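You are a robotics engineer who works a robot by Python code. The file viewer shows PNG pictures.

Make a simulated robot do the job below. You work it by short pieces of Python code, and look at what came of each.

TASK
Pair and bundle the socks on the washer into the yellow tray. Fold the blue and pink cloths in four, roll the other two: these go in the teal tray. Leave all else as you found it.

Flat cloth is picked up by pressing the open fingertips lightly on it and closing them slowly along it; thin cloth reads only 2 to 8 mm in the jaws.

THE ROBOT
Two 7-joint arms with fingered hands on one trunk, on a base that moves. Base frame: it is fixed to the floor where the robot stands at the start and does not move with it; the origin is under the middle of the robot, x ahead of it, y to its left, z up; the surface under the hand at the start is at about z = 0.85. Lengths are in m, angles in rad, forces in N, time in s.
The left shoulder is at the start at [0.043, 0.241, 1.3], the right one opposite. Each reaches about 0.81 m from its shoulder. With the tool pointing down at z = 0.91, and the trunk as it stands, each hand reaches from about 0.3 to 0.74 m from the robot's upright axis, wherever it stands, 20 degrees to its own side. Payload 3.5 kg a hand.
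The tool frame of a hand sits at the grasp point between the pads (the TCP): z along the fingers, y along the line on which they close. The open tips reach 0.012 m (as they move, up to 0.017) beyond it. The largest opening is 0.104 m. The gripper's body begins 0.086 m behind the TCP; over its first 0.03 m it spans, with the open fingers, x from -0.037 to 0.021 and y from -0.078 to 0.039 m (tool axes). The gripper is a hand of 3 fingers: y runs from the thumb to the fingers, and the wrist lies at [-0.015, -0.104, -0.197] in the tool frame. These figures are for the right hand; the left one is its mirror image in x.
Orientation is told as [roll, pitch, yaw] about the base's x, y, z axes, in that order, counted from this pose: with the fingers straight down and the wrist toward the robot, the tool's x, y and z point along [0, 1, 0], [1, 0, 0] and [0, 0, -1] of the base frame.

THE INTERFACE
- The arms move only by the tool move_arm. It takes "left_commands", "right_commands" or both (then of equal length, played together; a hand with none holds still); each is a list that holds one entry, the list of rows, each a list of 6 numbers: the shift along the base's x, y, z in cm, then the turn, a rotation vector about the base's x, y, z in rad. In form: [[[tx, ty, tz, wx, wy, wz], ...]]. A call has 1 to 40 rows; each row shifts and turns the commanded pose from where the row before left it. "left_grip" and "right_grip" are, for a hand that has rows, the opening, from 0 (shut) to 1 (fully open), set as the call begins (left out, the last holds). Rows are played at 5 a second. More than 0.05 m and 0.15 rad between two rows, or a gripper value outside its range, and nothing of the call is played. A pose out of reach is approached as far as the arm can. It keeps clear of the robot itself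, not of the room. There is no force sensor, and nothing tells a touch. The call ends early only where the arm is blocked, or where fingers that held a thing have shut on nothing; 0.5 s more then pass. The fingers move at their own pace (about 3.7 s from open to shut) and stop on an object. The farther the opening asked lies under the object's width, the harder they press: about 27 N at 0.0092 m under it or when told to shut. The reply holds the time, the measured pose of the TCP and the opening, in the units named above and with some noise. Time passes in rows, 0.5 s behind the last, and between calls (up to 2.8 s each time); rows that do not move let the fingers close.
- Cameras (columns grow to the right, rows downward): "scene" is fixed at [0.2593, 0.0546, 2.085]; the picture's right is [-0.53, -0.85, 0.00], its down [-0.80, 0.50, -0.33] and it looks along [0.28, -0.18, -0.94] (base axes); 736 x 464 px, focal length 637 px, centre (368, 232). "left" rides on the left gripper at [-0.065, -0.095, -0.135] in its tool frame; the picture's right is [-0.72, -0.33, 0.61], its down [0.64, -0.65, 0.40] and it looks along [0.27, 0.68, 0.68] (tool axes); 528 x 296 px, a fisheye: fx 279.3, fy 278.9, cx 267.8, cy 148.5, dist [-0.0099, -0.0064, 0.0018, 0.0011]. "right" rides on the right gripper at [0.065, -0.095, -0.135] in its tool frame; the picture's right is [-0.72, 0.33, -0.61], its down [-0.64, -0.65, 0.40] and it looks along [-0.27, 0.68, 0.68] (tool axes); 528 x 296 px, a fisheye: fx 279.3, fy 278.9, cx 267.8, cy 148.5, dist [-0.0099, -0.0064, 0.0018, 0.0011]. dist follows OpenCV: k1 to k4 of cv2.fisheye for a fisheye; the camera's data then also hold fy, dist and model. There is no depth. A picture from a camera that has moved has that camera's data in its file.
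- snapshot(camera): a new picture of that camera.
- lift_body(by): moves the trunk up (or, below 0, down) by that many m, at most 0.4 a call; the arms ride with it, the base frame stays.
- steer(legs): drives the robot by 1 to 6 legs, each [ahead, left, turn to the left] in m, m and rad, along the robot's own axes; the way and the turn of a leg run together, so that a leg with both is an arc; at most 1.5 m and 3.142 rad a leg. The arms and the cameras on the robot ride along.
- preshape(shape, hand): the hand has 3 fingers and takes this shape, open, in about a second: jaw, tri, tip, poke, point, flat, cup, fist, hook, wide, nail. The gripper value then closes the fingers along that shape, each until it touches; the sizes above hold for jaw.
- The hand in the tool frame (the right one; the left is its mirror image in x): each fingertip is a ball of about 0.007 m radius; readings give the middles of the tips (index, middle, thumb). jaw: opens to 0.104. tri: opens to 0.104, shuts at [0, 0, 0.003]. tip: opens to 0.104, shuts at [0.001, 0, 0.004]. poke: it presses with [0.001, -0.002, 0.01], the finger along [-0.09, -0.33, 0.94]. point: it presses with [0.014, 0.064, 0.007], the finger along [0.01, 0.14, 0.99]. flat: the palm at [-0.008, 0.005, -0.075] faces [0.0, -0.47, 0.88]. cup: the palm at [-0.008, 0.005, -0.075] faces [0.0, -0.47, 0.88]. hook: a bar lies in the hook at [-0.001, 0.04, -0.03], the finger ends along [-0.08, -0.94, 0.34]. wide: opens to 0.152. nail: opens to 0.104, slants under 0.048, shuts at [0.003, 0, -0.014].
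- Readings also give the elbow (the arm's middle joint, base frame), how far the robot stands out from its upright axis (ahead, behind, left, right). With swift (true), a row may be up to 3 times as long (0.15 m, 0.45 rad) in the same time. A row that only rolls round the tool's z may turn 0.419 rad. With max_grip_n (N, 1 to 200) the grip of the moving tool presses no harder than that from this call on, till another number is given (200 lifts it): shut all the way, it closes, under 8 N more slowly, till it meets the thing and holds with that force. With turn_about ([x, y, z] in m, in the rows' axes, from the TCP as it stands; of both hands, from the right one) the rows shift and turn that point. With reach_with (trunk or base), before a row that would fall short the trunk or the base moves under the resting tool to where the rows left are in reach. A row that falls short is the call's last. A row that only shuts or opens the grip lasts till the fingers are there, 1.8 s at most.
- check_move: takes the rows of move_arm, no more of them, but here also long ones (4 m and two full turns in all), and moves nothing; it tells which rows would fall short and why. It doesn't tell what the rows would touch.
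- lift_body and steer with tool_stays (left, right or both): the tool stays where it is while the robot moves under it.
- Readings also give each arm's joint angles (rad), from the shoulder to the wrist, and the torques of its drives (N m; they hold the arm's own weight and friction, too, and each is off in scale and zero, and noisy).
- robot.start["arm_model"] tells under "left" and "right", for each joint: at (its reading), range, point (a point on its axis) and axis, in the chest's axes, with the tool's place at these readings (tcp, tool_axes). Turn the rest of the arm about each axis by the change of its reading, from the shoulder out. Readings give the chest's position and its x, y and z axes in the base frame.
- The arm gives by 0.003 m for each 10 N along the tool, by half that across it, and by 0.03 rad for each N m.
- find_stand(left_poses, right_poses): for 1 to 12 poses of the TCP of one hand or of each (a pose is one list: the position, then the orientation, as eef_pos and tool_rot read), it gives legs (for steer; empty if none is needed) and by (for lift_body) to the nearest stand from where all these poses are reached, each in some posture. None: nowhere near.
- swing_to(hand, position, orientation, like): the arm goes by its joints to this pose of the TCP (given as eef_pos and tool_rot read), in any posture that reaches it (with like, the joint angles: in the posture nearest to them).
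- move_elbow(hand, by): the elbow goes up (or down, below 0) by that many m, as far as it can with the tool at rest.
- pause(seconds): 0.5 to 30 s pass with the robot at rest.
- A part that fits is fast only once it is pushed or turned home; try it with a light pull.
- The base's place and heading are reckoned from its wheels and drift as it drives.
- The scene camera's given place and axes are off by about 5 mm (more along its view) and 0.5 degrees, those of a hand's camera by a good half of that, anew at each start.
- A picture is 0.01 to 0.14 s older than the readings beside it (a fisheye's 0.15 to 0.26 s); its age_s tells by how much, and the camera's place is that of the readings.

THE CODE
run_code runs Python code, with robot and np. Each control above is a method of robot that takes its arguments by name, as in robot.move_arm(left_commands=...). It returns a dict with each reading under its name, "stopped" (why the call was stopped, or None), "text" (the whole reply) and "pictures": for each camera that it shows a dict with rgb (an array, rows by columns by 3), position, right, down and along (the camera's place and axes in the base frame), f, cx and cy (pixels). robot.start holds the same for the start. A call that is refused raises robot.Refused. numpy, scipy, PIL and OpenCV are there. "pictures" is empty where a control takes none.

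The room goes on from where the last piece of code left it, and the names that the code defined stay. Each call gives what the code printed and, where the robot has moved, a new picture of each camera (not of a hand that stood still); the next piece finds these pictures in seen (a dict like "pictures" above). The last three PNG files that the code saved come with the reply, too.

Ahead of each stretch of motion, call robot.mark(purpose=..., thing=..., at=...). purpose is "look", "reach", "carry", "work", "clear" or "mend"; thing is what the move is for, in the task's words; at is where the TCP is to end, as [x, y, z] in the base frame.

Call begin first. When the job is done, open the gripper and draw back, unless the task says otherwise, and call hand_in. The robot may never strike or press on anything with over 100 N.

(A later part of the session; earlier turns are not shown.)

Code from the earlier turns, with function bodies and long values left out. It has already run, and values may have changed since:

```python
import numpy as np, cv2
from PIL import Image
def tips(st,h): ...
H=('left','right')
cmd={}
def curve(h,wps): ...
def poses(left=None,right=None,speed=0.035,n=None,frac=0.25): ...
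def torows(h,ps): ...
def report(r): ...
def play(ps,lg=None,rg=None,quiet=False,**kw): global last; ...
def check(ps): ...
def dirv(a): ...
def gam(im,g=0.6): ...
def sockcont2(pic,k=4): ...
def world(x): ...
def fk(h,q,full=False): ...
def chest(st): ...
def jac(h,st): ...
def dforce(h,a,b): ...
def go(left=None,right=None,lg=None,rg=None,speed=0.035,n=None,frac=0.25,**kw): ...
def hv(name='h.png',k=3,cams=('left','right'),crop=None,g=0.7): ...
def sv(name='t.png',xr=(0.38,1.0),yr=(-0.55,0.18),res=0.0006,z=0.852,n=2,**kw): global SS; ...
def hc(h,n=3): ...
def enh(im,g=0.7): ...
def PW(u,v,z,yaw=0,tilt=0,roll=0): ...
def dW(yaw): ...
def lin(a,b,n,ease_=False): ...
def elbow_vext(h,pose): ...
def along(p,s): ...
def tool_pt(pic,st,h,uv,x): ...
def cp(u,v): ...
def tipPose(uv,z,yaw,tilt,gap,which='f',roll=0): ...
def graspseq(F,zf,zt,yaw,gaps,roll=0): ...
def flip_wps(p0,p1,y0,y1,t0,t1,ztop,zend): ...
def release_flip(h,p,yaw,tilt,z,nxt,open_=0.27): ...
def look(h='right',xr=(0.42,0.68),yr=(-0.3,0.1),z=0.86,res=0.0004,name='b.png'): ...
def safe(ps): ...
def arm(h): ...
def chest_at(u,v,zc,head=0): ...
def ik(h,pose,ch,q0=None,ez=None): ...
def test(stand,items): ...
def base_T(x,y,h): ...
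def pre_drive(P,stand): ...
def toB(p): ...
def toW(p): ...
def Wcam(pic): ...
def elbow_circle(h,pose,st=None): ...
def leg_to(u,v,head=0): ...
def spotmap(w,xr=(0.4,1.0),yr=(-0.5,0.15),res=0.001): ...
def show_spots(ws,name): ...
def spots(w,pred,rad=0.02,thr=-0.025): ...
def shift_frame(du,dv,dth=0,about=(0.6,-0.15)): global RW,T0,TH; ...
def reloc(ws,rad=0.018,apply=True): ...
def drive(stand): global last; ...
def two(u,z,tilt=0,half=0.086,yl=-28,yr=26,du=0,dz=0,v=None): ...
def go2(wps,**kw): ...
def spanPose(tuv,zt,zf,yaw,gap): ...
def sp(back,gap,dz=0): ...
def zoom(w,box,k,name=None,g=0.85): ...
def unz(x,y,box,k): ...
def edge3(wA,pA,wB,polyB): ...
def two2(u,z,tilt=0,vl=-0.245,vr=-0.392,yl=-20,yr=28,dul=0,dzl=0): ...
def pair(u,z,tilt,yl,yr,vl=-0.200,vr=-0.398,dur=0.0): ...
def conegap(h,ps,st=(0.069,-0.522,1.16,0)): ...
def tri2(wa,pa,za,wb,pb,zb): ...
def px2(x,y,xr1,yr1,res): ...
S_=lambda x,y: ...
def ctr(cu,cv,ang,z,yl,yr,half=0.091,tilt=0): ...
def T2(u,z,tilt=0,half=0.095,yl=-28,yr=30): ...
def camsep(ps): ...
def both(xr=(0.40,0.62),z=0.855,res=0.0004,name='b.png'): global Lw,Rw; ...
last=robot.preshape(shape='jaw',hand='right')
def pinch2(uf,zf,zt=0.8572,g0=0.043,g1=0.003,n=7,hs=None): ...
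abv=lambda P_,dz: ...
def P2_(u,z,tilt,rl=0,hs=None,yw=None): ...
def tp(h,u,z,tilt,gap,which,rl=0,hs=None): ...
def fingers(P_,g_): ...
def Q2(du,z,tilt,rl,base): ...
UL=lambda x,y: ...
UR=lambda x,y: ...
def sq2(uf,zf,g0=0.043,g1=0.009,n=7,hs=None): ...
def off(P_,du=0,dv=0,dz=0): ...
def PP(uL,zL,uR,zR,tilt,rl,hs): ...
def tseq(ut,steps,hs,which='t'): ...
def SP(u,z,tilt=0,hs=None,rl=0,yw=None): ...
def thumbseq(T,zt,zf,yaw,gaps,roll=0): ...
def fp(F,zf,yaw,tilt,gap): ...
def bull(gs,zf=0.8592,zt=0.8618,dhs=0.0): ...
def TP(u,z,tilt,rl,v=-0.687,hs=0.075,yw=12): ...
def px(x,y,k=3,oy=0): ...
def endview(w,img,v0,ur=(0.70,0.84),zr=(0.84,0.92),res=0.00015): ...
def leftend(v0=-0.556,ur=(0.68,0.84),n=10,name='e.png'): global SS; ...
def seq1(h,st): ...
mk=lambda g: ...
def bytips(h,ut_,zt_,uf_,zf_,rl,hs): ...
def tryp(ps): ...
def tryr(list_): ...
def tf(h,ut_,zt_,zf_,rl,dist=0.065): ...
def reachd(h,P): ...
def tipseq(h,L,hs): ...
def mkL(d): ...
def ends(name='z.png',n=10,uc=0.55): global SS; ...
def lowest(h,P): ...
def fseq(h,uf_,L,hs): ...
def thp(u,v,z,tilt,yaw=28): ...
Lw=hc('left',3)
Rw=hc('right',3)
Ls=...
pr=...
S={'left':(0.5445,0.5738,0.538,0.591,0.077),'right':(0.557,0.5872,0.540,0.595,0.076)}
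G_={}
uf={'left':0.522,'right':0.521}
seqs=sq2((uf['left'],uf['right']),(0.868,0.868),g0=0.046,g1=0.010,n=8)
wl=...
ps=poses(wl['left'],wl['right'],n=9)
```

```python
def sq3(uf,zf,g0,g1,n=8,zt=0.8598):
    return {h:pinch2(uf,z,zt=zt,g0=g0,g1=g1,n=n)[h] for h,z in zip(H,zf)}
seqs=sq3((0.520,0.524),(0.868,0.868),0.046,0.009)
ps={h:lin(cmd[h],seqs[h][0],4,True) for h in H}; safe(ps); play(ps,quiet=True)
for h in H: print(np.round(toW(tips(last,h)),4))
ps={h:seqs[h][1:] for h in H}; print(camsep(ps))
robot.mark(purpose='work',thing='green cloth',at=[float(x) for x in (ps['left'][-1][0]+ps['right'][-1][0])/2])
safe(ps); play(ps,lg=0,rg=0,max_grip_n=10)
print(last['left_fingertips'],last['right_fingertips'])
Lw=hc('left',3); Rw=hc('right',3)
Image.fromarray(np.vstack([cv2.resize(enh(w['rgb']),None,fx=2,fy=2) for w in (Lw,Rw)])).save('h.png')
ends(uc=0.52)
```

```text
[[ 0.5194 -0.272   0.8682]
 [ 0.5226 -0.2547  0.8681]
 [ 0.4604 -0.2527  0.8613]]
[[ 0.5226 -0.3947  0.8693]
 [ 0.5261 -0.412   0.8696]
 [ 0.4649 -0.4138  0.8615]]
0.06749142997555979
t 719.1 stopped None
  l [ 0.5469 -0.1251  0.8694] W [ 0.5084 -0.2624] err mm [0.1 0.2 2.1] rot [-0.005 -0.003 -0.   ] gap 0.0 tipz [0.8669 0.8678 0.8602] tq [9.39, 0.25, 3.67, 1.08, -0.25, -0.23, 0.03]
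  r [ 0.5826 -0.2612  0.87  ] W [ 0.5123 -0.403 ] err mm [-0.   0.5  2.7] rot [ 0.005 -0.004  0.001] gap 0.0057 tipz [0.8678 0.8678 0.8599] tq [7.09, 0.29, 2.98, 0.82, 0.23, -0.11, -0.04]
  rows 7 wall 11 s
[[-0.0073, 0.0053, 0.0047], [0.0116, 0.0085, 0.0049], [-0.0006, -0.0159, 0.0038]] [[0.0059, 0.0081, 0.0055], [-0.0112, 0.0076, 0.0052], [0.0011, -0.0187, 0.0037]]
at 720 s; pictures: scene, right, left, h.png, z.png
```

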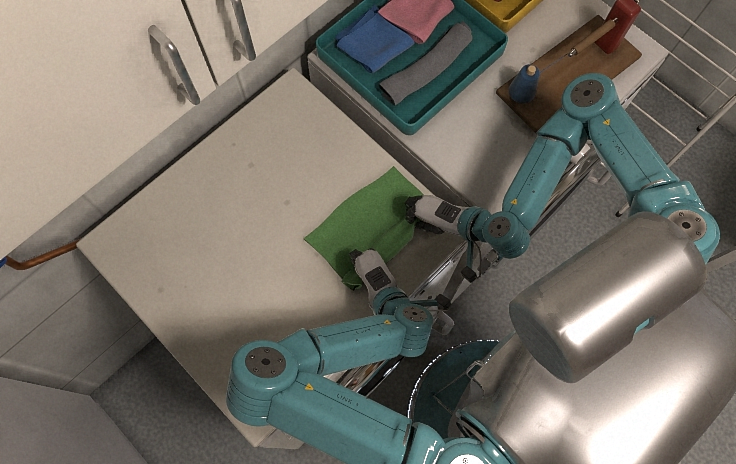

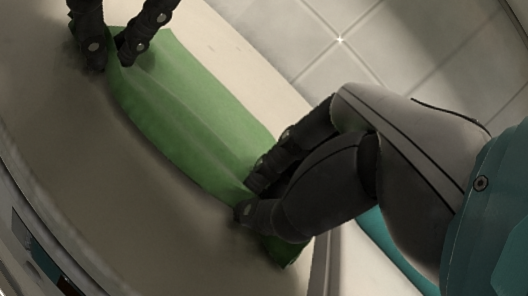

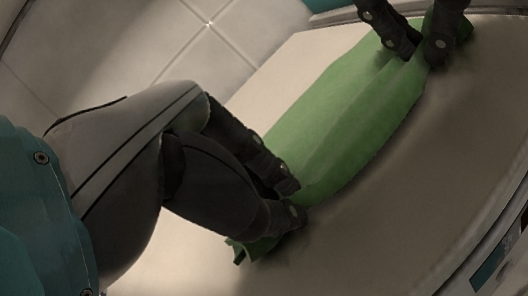

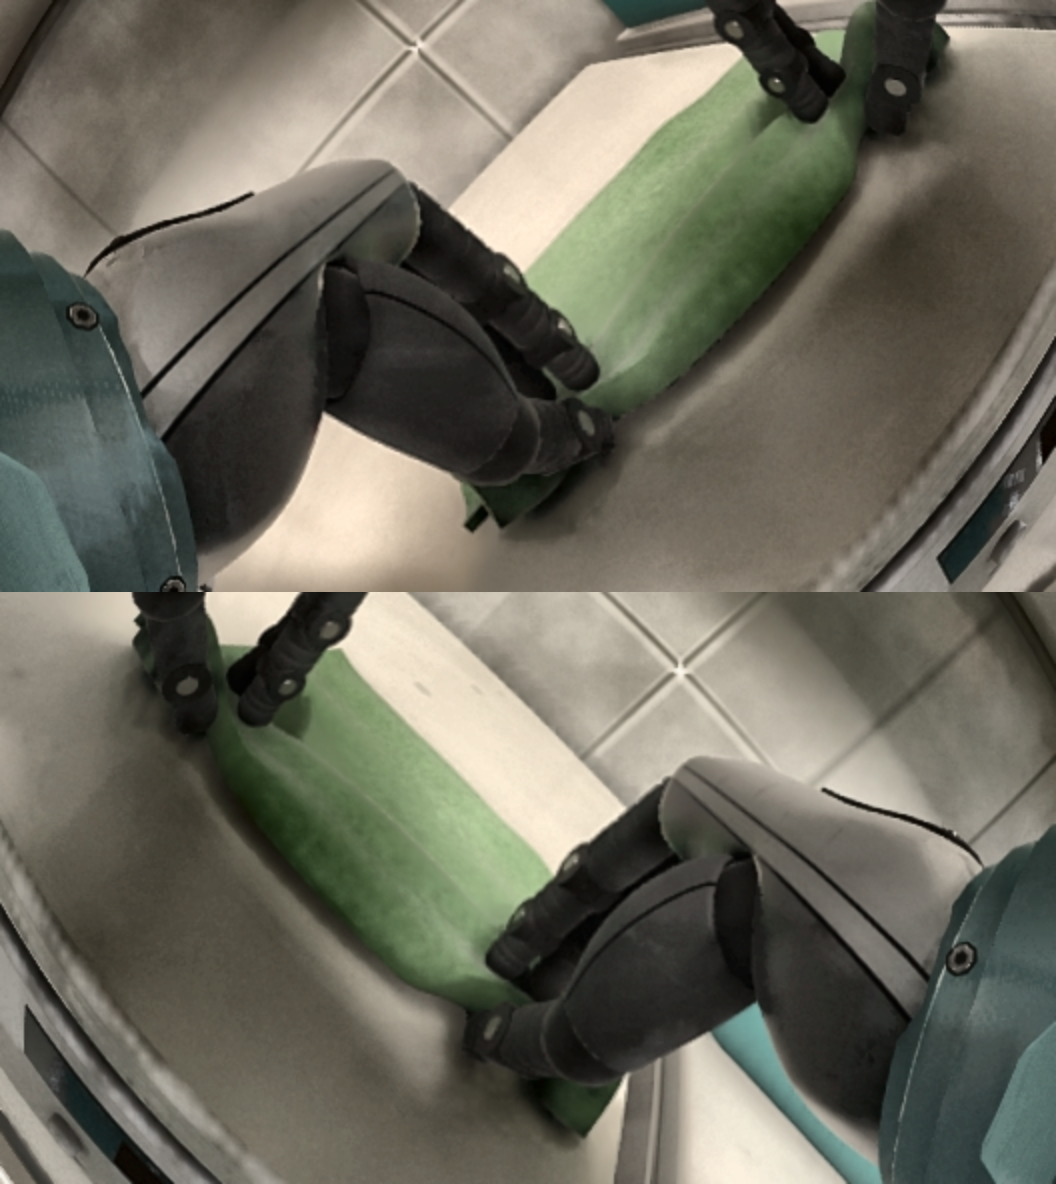

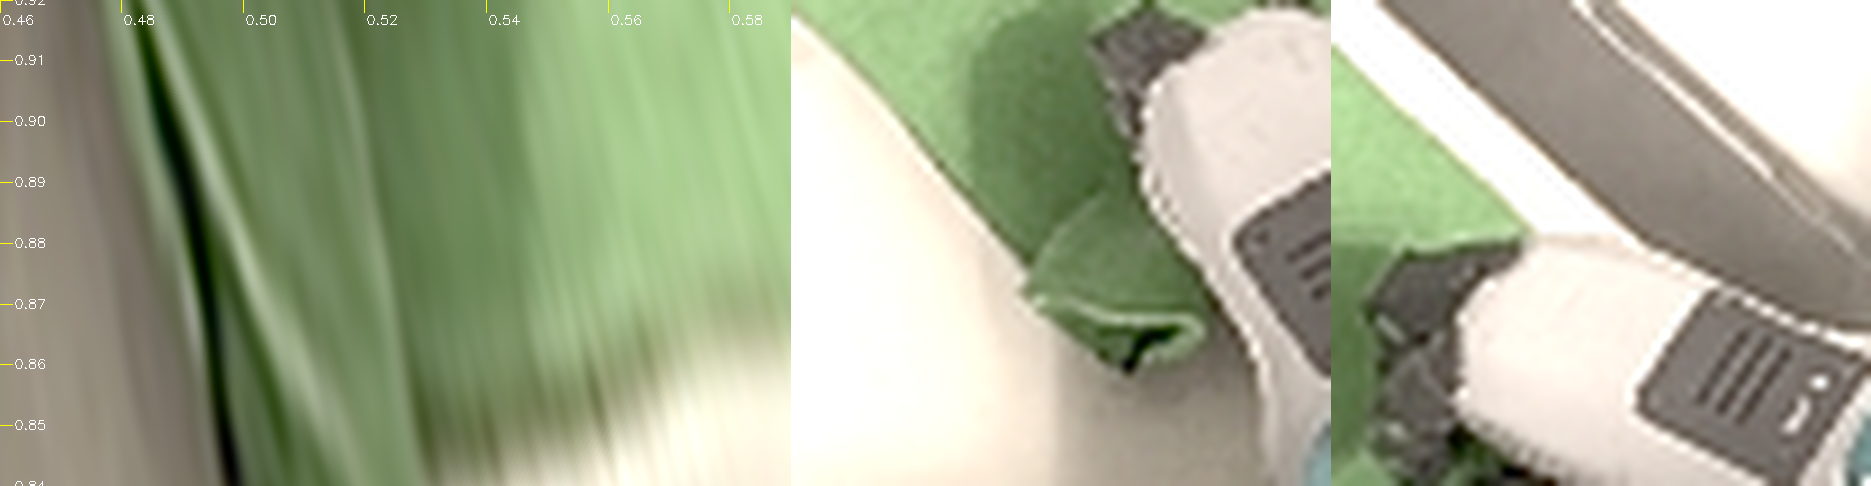

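```python
wp=[PP(0.509,0.881,0.513,0.881,0,4,0.072),PP(0.510,0.890,0.513,0.890,25,9,0.074),PP(0.511,0.890,0.513,0.890,52,12,0.075)]
ps=poses([w[0] for w in wp],[w[1] for w in wp],n=12); print(camsep(ps)); safe(ps); play(ps)
print(last['left_fingertips'],last['right_fingertips'])
Lw=hc('left',3); Rw=hc('right',3)
Image.fromarray(np.vstack([cv2.resize(enh(w['rgb']),None,fx=2,fy=2) for w in (Lw,Rw)])).save('h.png')
ends(uc=0.52)
sv('t.png',xr=(0.40,0.72),yr=(-0.50,-0.18),res=0.0005,z=0.86,n=4,grid=0.02)
```

```text
0.05718709052019215
t 722.3 stopped None
  l [ 0.5497 -0.1216  0.8916] W [ 0.5119 -0.2596] err mm [ 1.3 -1.3  1.6] rot [-0.012 -0.004  0.003] gap 0.0 tipz [0.8877 0.8841 0.8995] tq [14.47, 0.34, 5.49, -1.6, 0.01, -0.63, -0.18]
  r [ 0.5846 -0.2647  0.8916] W [ 0.5135 -0.4069] err mm [0.2 1.2 1.6] rot [0.007 0.001 0.002] gap 0.0036 tipz [0.8858 0.8839 0.9004] tq [13.46, 1.78, 5.54, -0.51, 0.08, -0.68, -0.19]
  rows 12 wall 16 s
[[-0.0052, 0.0028, 0.0041], [0.0111, 0.005, 0.0033], [0.0001, -0.0135, 0.0045]] [[0.0054, 0.0058, 0.0033], [-0.0101, 0.0054, 0.0035], [0.0013, -0.013, 0.0026]]
at 722 s; pictures: scene, right, left, h.png, z.png, t.png
```

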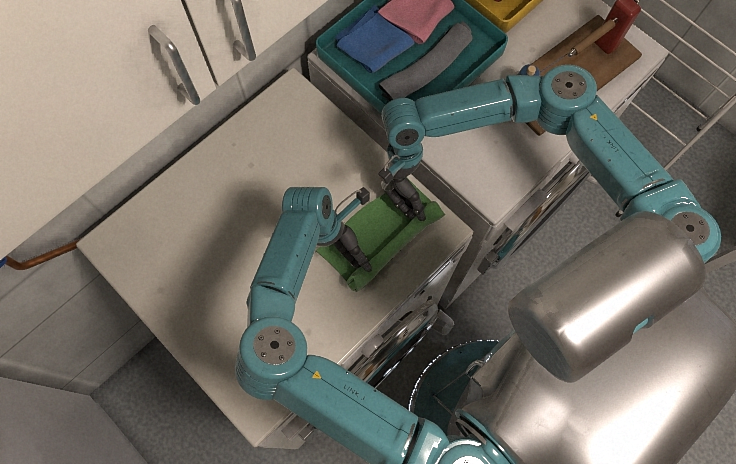

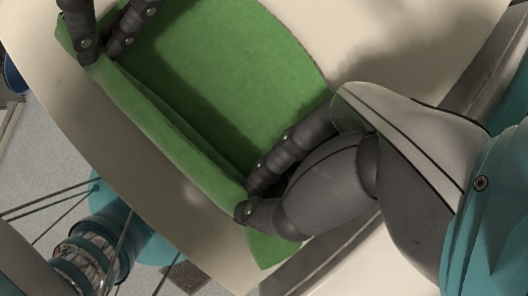

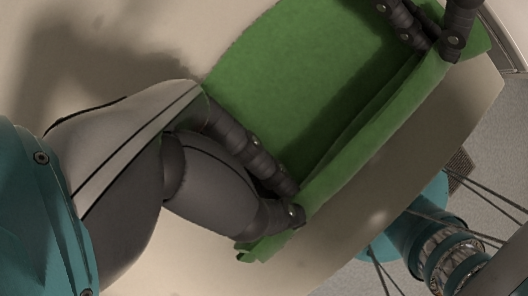

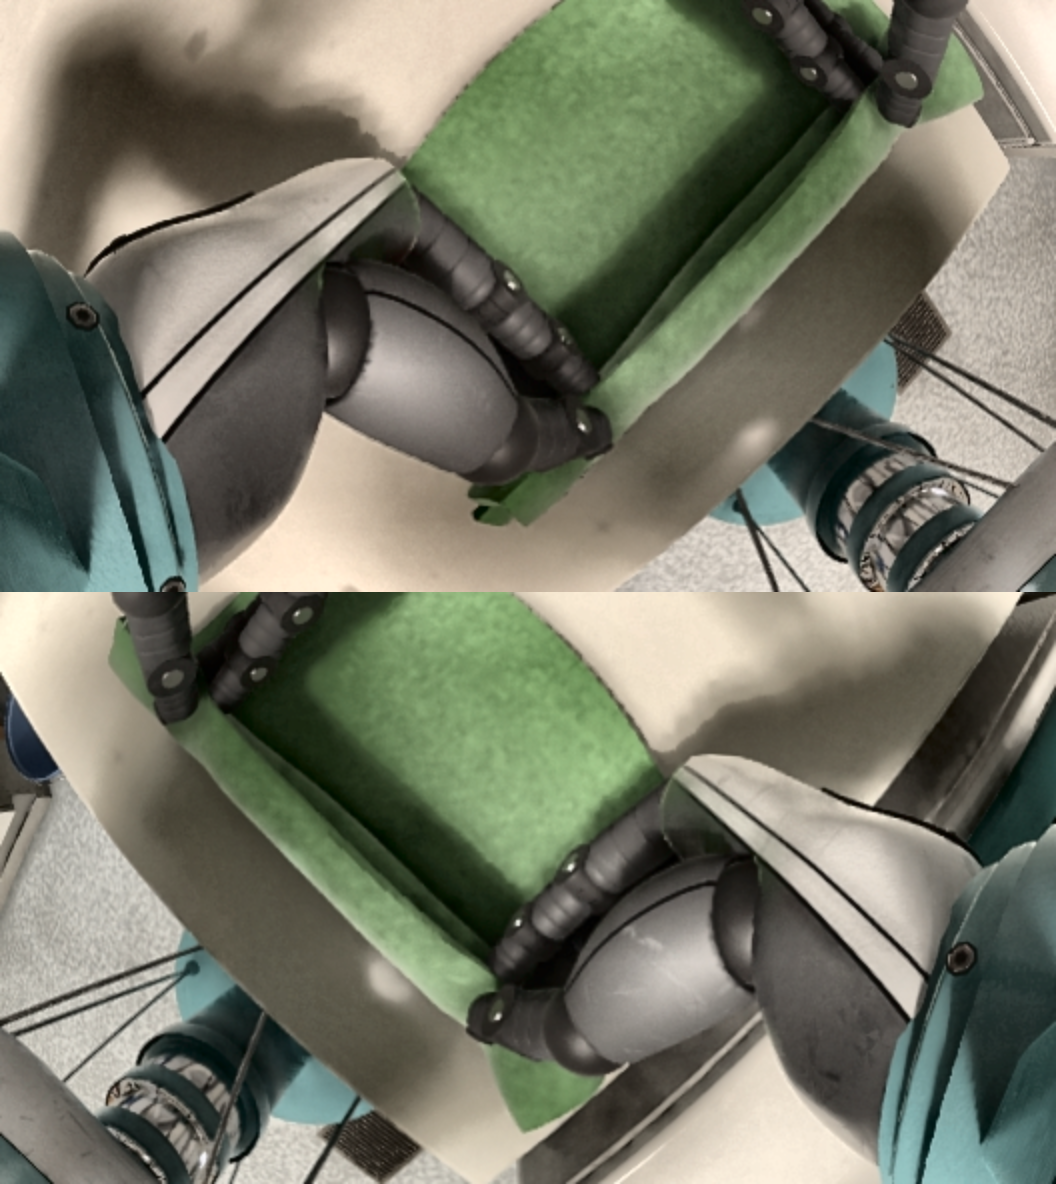

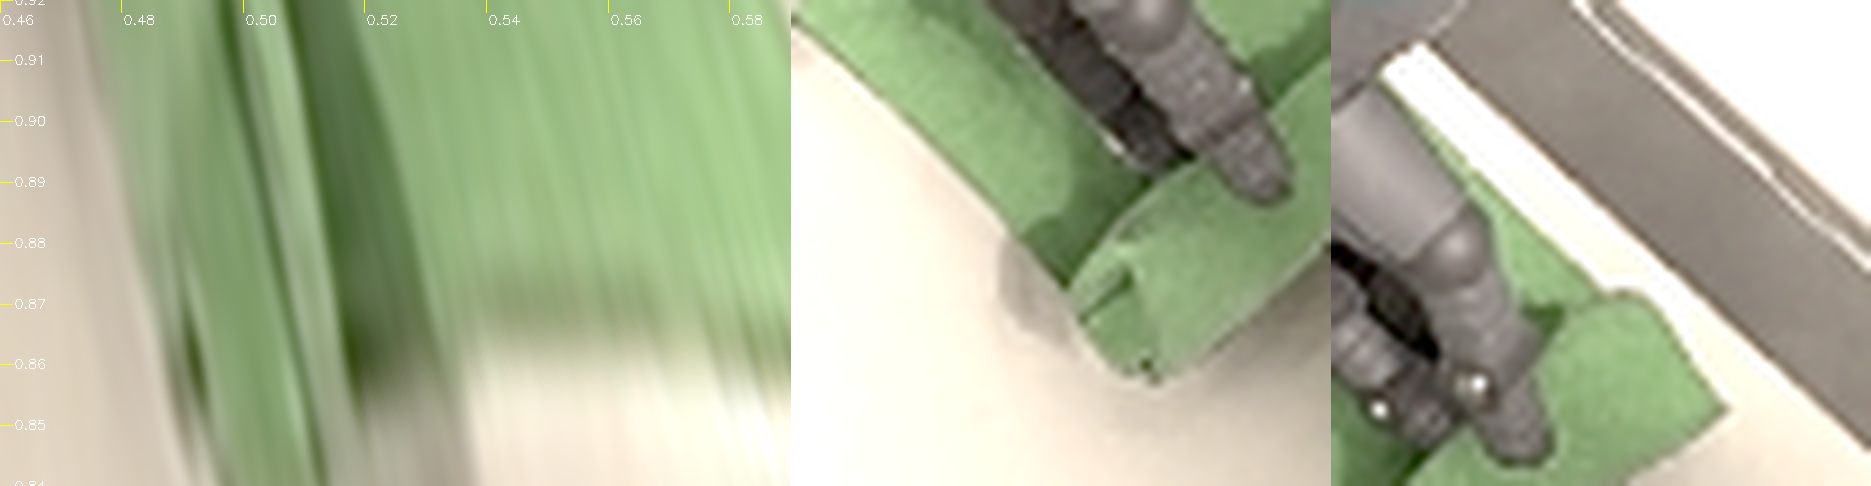

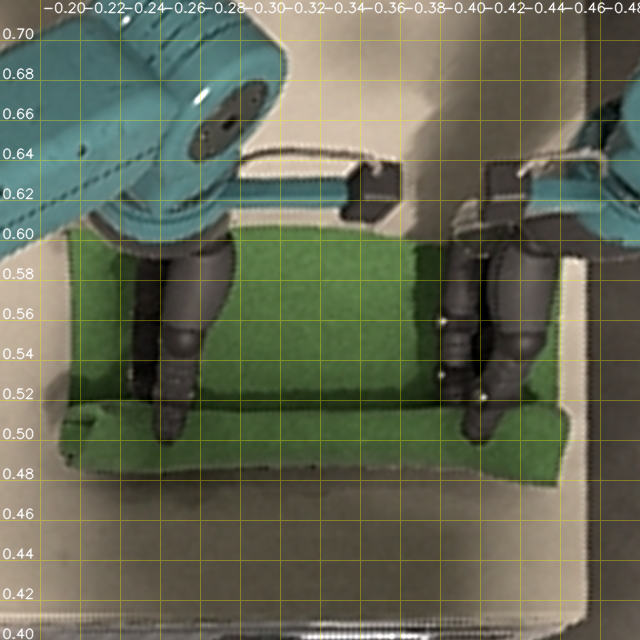

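```python
wp=[PP(0.514,0.887,0.516,0.887,52,12,0.075),PP(0.523,0.883,0.525,0.883,52,11,0.074),PP(0.532,0.8755,0.534,0.8755,50,11,0.074)]
ps=poses([w[0] for w in wp],[w[1] for w in wp],n=6); print(camsep(ps)); safe(ps); play(ps)
print(last['left_fingertips'],last['right_fingertips'])
for h in H: print(np.round(toW(tips(last,h)),4))
Lw=hc('left',3); Rw=hc('right',3)
Image.fromarray(np.vstack([cv2.resize(enh(w['rgb']),None,fx=2,fy=2) for w in (Lw,Rw)])).save('h.png')
ends(uc=0.52)
sv('t.png',xr=(0.40,0.72),yr=(-0.50,-0.18),res=0.0005,z=0.86,n=4,grid=0.02)
```

```text
0.05099558432704129
t 723.8 stopped None
  l [ 0.5695 -0.1171  0.8765] W [ 0.5323 -0.2597] err mm [ 0.4 -0.6  1. ] rot [-0.002  0.005  0.004] gap 0.0 tipz [0.8724 0.8692 0.8841] tq [14.97, 0.47, 4.97, -1.47, -0.24, -0.46, -0.12]
  r [ 0.6051 -0.2599  0.8763] W [ 0.5345 -0.4068] err mm [0.5 0.3 0.8] rot [-0.003  0.004 -0.004] gap 0.0036 tipz [0.8704 0.8687 0.8848] tq [13.53, 0.79, 4.78, -0.74, -0.16, -0.53, -0.18]
  rows 6 wall 7 s
[[-0.0052, 0.0028, 0.0041], [0.0111, 0.005, 0.0033], [0.0001, -0.0135, 0.0045]] [[0.0054, 0.0058, 0.0033], [-0.0101, 0.0054, 0.0035], [0.0013, -0.013, 0.0026]]
[[ 0.5305 -0.2654  0.8724]
 [ 0.5334 -0.2495  0.8692]
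 [ 0.5203 -0.258   0.8841]]
[[ 0.5353 -0.4006  0.8704]
 [ 0.5358 -0.416   0.8687]
 [ 0.5243 -0.4072  0.8848]]
at 724 s; pictures: scene, right, left, h.png, z.png, t.png
```

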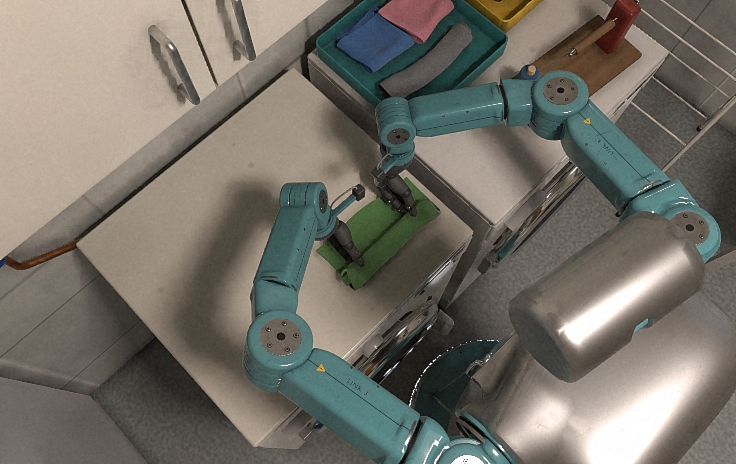

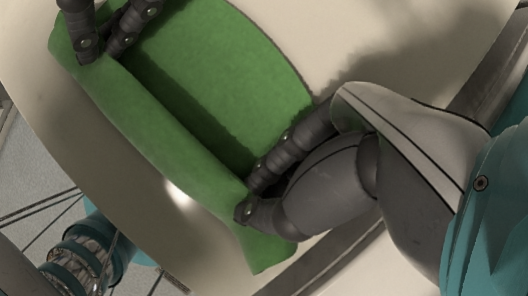

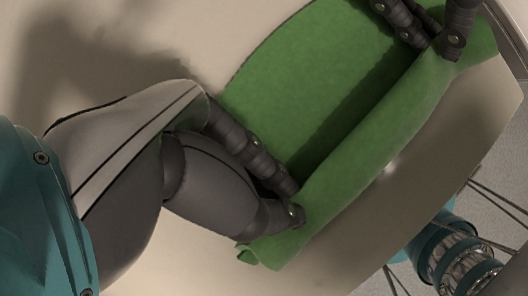

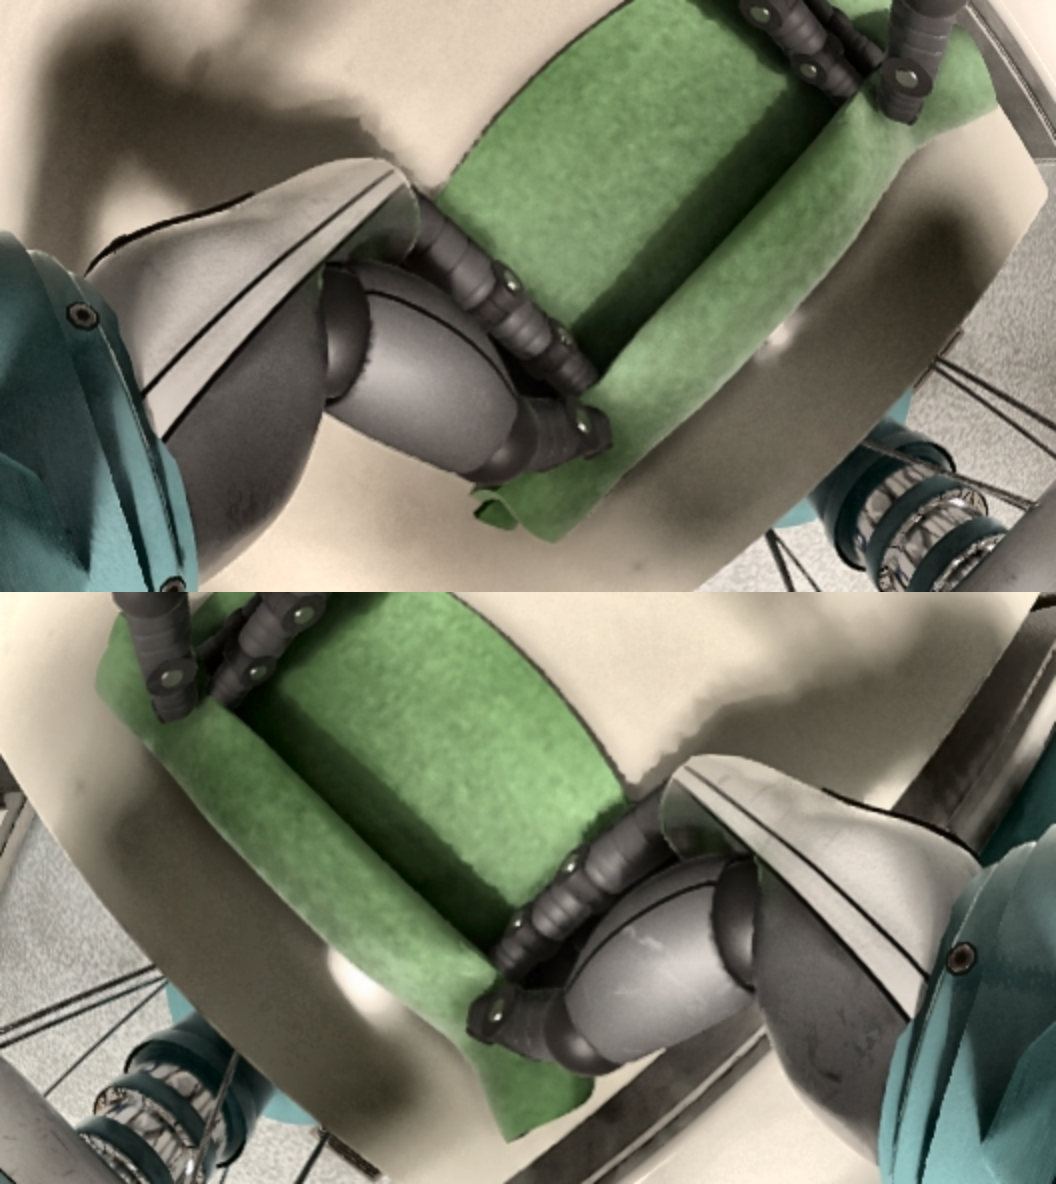

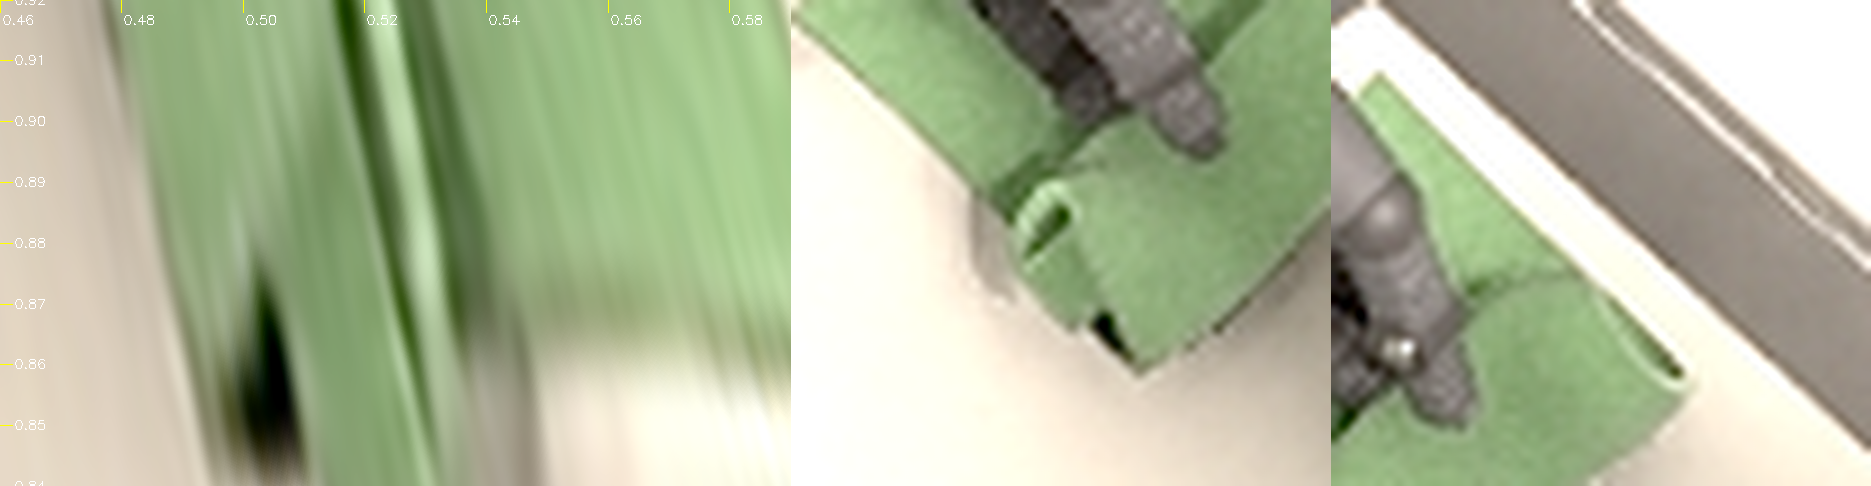

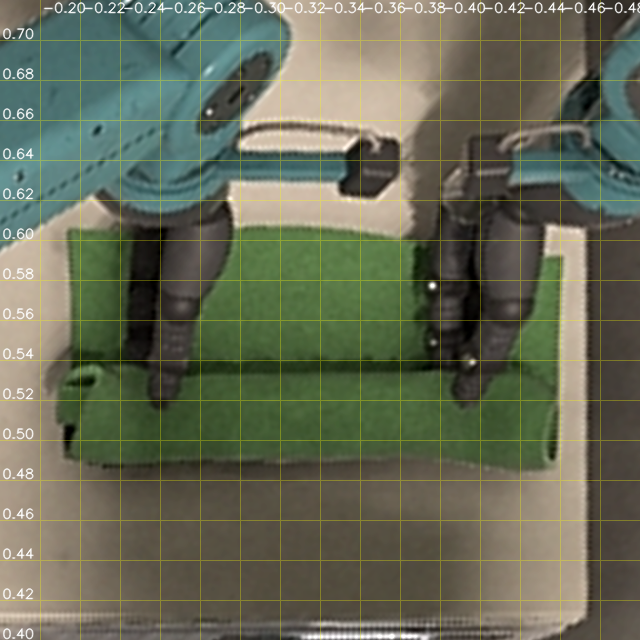

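```python
wp=[PP(0.531,0.880,0.533,0.880,53,11,0.074),PP(0.522,0.881,0.524,0.881,55,11,0.074),PP(0.516,0.878,0.518,0.878,55,11,0.074),PP(0.515,0.874,0.517,0.874,53,11,0.074)]
ps=poses([w[0] for w in wp],[w[1] for w in wp],n=7); print(camsep(ps)); safe(ps); play(ps)
print(last['left_fingertips'],last['right_fingertips'])
for h in H: print(np.round(toW(tips(last,h)),4))
ends(uc=0.51)
sv('t.png',xr=(0.40,0.72),yr=(-0.50,-0.18),res=0.0005,z=0.86,n=4,grid=0.02)
```

```text
0.04690669470317626
t 725.7 stopped None
  l [ 0.5536 -0.1205  0.875 ] W [ 0.516  -0.2594] err mm [ 1.1 -0.2  1. ] rot [-0.002 -0.002  0.001] gap 0.0 tipz [0.871  0.8676 0.8831] tq [15.1, 0.91, 4.75, -1.37, -0.3, -0.46, -0.1]
  r [ 0.5881 -0.2633  0.8753] W [ 0.5172 -0.4063] err mm [0.1 0.7 1.3] rot [ 0.001 -0.004  0.003] gap 0.0036 tipz [0.8693 0.8678 0.8843] tq [13.71, 1.38, 4.71, -0.09, -0.18, -0.46, -0.09]
  rows 7 wall 10 s
[[-0.0052, 0.0028, 0.0041], [0.0108, 0.0052, 0.0033], [0.0001, -0.0135, 0.0045]] [[0.0054, 0.0058, 0.0033], [-0.0101, 0.0054, 0.0035], [0.0013, -0.013, 0.0026]]
[[ 0.5141 -0.265   0.871 ]
 [ 0.517  -0.2494  0.8676]
 [ 0.5044 -0.2577  0.8831]]
[[ 0.5177 -0.4001  0.8693]
 [ 0.5182 -0.4156  0.8678]
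 [ 0.5074 -0.4066  0.8843]]
at 726 s; pictures: scene, right, left, z.png, t.png
```

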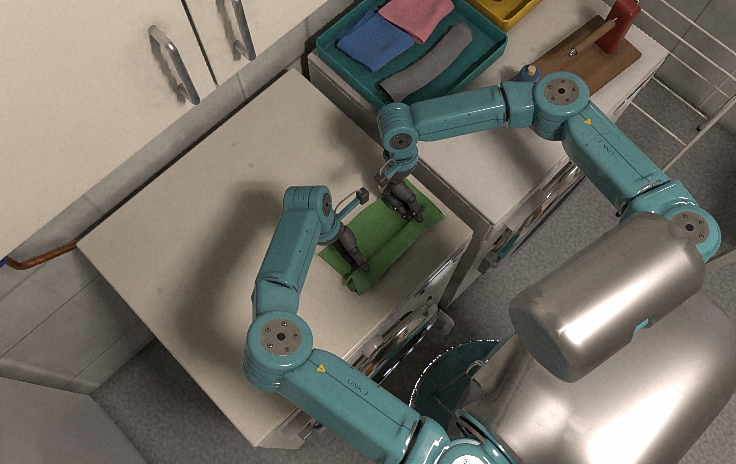

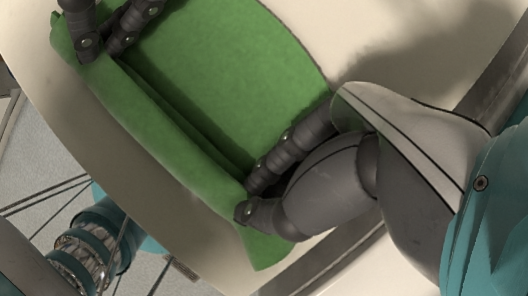

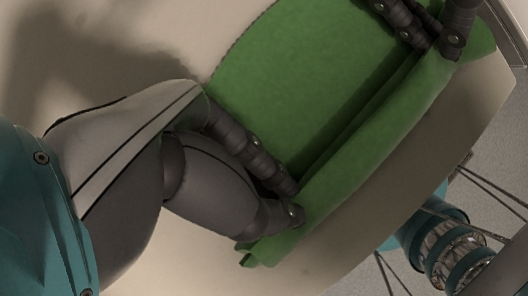

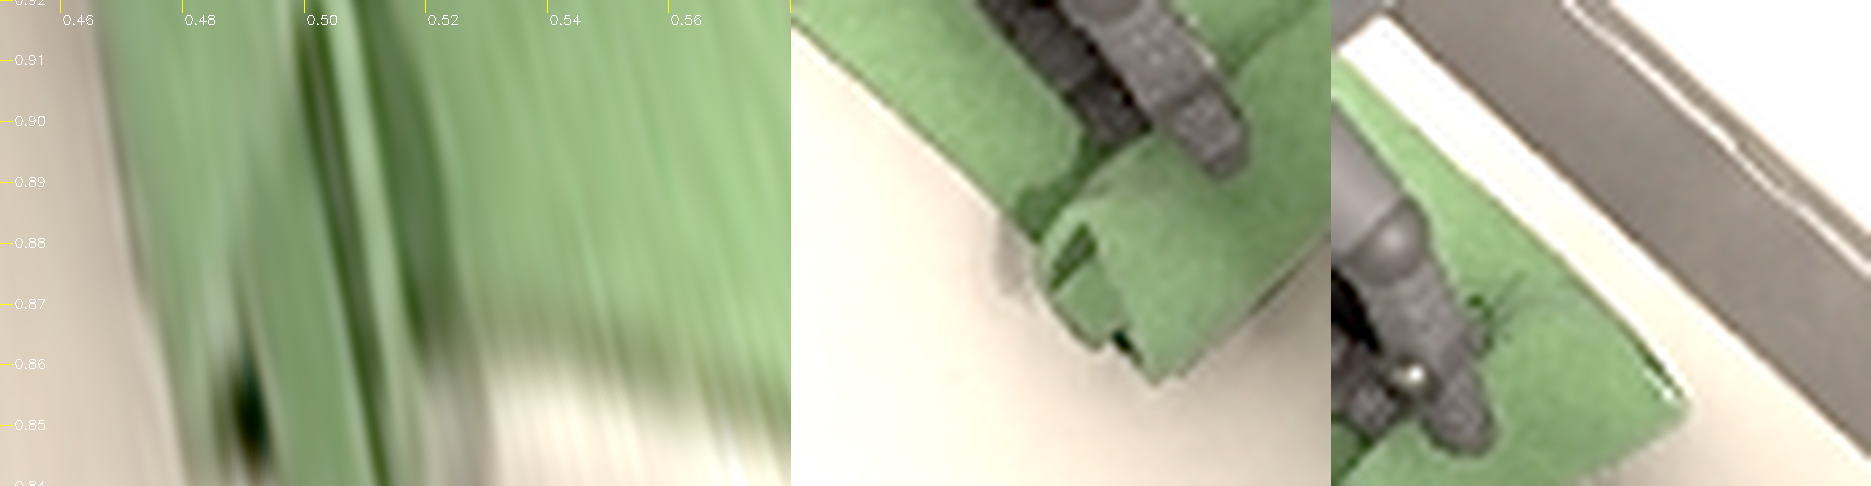

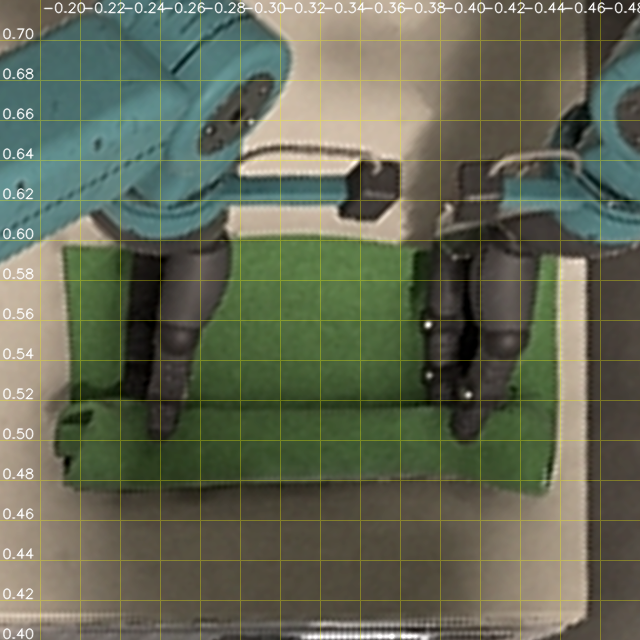

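```python
wp=[PP(0.521,0.875,0.523,0.875,52,11,0.074),PP(0.528,0.874,0.530,0.874,49,10,0.074)]
ps=poses([w[0] for w in wp],[w[1] for w in wp],n=3); safe(ps); play(ps,quiet=True)
uf={'left':0.529,'right':0.531}
L=[(0.001,0.868,46,0.006,9),(0.004,0.867,43,0.009,8),(0.008,0.866,40,0.014,7),(0.013,0.8655,37,0.018,6)]
ps={h:fseq(h,uf[h],L,0.073) for h in H}; print(camsep(ps))
play(safe(ps),lg=0.019/0.104,rg=0.019/0.104,max_grip_n=20,quiet=True)
for h in H: print(np.round(toW(tips(last,h)),4))
ps={}
for h in H:
    d=0.0 if h=='left' else 0.002
    L=[]
    for ut_,zt_,zf_,rl_ in [(0.520,0.882,0.865,5),(0.526,0.879,0.8645,4),(0.532,0.877,0.864,3),(0.538,0.876,0.864,2),(0.543,0.8755,0.864,1)]:
        L.append((ut_+d,zt_,ut_+d+np.sqrt(0.033**2-(zt_-zf_)**2)*np.cos(np.radians(12)),zf_,rl_))
    ps[h],g_,tl=tipseq(h,L,0.073)
print(tl,camsep(ps))
play(safe(ps))
for h in H: print(np.round(toW(tips(last,h)),4))
both(xr=(0.45,0.66),z=0.864)
Image.fromarray(np.vstack([cv2.resize(enh(w['rgb']),None,fx=2,fy=2) for w in (Lw,Rw)])).save('h.png')
sv('t.png',xr=(0.40,0.72),yr=(-0.50,-0.18),res=0.0005,z=0.86,n=4,grid=0.02)
```

```text
0.04859251464332518
[[ 0.543  -0.2659  0.8653]
 [ 0.5444 -0.2492  0.8653]
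 [ 0.5175 -0.2547  0.8858]]
[[ 0.5421 -0.4005  0.8669]
 [ 0.5482 -0.4168  0.8633]
 [ 0.5183 -0.4106  0.8871]]
[np.float64(31.0), np.float64(26.1), np.float64(23.2), np.float64(21.3), np.float64(20.4)] 0.04685838204681496
t 729.5 stopped None
  l [ 0.5963 -0.1084  0.874 ] W [ 0.5603 -0.2573] err mm [ 1.  -0.1  1. ] rot [ 0.    -0.003 -0.   ] gap 0.0204 tipz [0.865  0.8648 0.877 ] tq [14.13, -0.15, 5.51, -1.31, -0.32, 0.02, 0.04]
  r [ 0.6322 -0.2556  0.8733] W [ 0.5619 -0.4088] err mm [0.5 0.3 0.3] rot [-0.004 -0.004  0.002] gap 0.0196 tipz [0.8642 0.8637 0.8766] tq [13.03, 0.06, 5.99, -0.24, -0.23, 0.05, -0.01]
  rows 5 wall 7 s
[[ 0.5731 -0.2659  0.865 ]
 [ 0.5756 -0.2492  0.8648]
 [ 0.543  -0.2531  0.877 ]]
[[ 0.573  -0.4003  0.8642]
 [ 0.5785 -0.4164  0.8637]
 [ 0.5448 -0.4114  0.8766]]
at 729 s; pictures: scene, right, left, b.png, h.png, t.png
```

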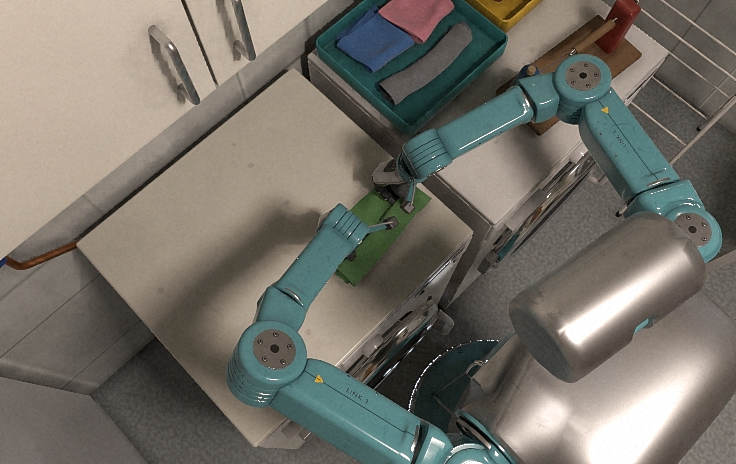

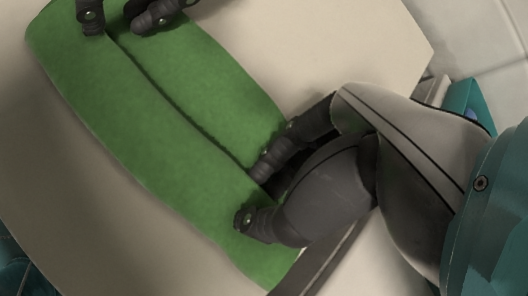

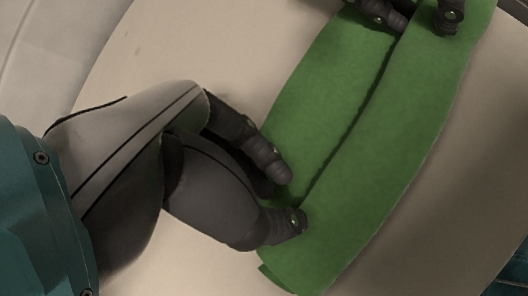

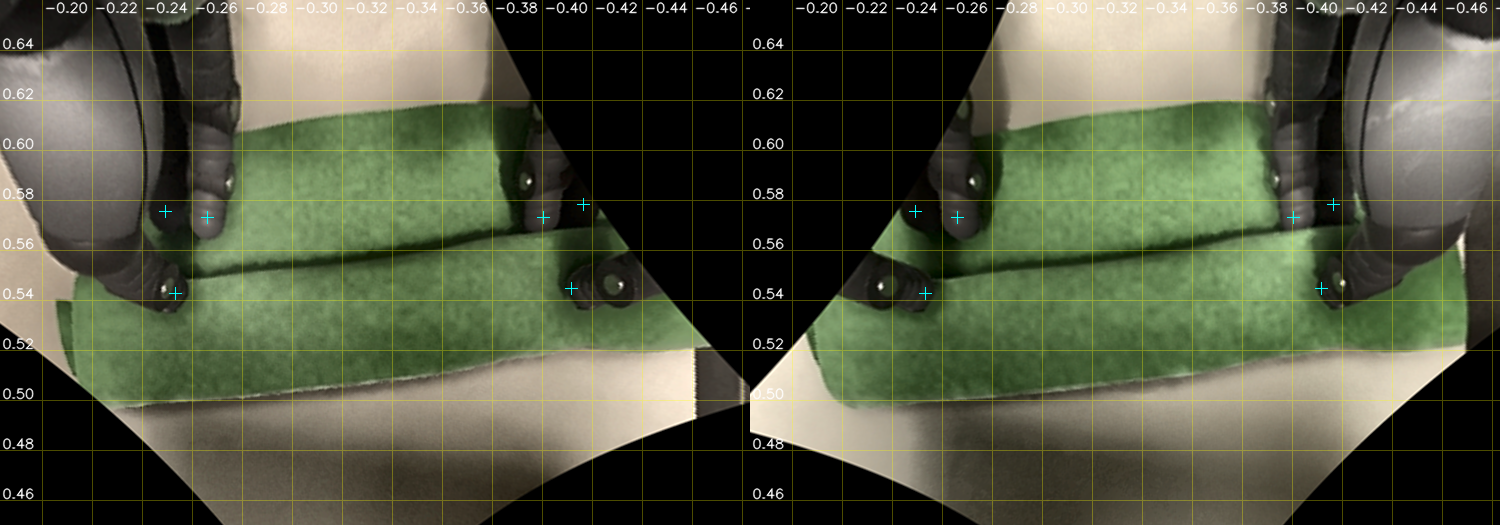

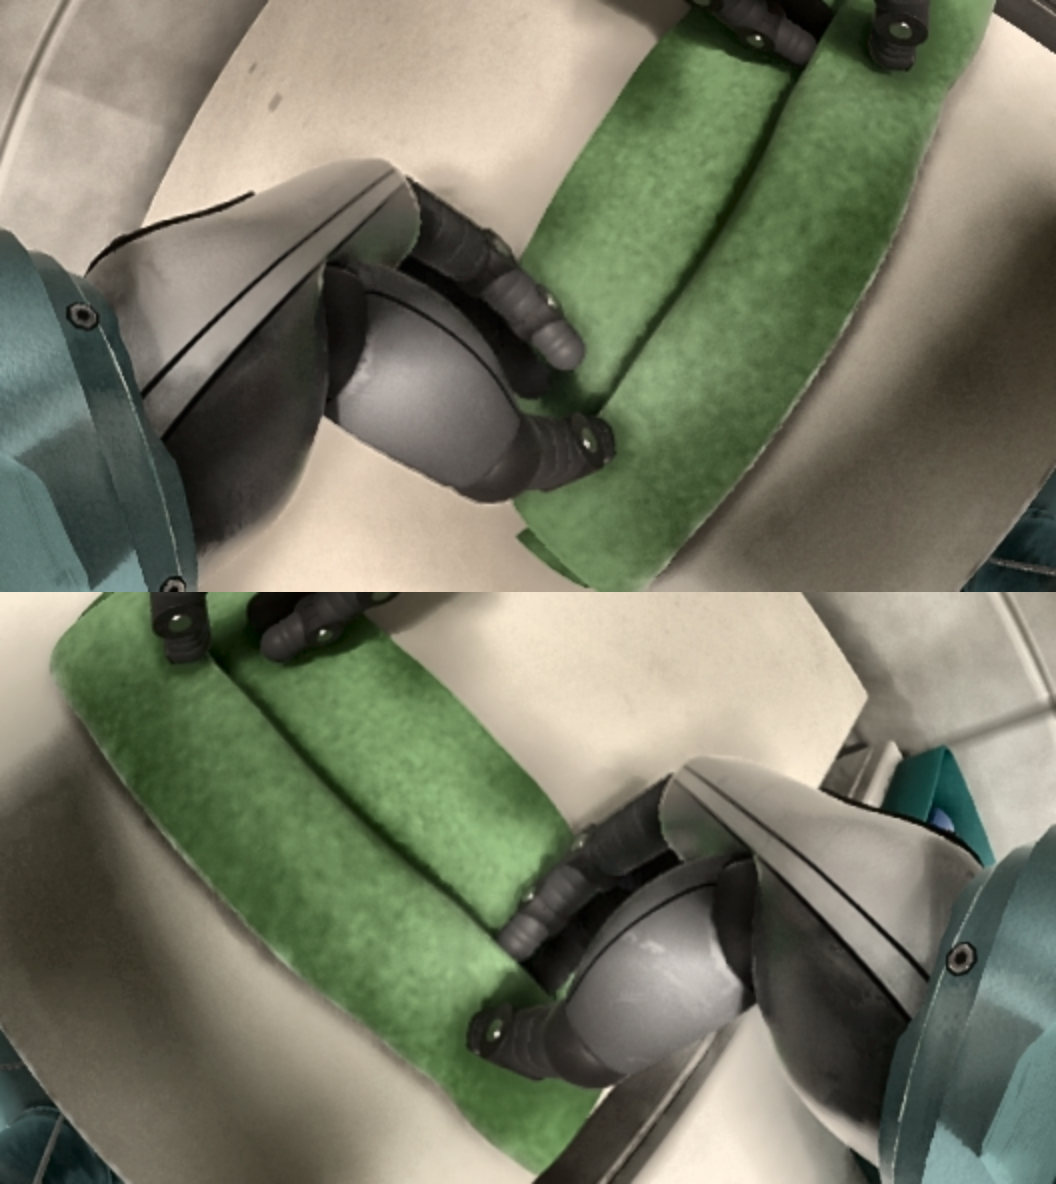

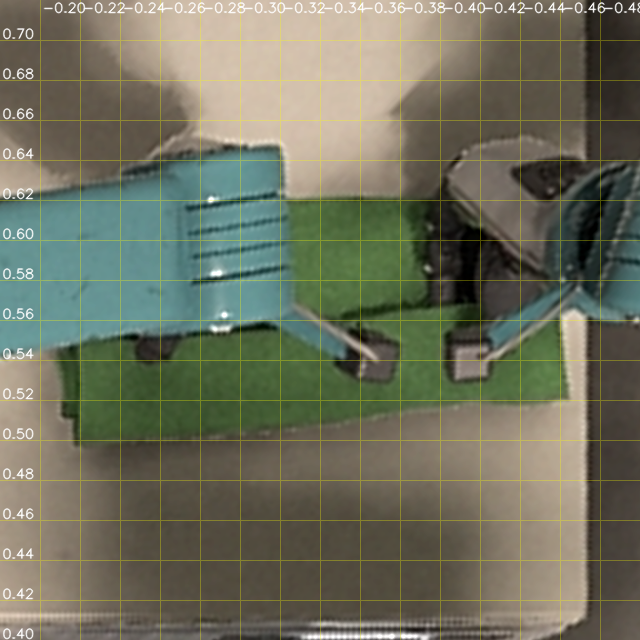

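```python
vc=-0.336
seqs=sq3((0.541,0.558),(0.869,0.869),0.048,0.011)
robot.mark(purpose='reach',thing='green cloth',at=[float(x) for x in (seqs['left'][0][0]+seqs['right'][0][0])/2])
wl={h:[off(cmd[h],0.004,0,0.010),off(cmd[h],0.002,0,0.028),off(seqs[h][0],0.012,0,0.041),abv(seqs[h][0],0.032)] for h in H}
ps=poses(wl['left'],wl['right'],n=9); print(camsep(ps)); safe(ps); play(ps,lg=0.048/0.104,rg=0.048/0.104)
for h in H: print(np.round(toW(tips(last,h)),4))
both(xr=(0.45,0.66),z=0.866)
ends(uc=0.525)
sv('t.png',xr=(0.40,0.72),yr=(-0.50,-0.18),res=0.0005,z=0.86,n=4,grid=0.02)
```

```text
0.04685838204681485
t 731.9 stopped None
  l [ 0.5493 -0.1234  0.9002] W [ 0.5112 -0.2612] err mm [0.6 0.4 0.3] rot [ 0.    -0.001  0.004] gap 0.0475 tipz [0.9006 0.9014 0.8928] tq [11.56, -0.24, 5.18, -0.43, -0.6, -0.19, -0.01]
  r [ 0.6002 -0.2652  0.9005] W [ 0.5286 -0.4109] err mm [ 1.1 -0.2  0.6] rot [0.003 0.    0.   ] gap 0.0473 tipz [0.9006 0.9014 0.8927] tq [10.03, -0.34, 5.45, 0.45, -0.7, -0.14, 0.04]
  rows 9 wall 5 s
[[ 0.5405 -0.2736  0.9006]
 [ 0.5437 -0.2565  0.9014]
 [ 0.4808 -0.2547  0.8928]]
[[ 0.5579 -0.3977  0.9006]
 [ 0.561  -0.4157  0.9014]
 [ 0.4982 -0.4169  0.8927]]
at 732 s; pictures: scene, right, left, b.png, z.png, t.png
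```

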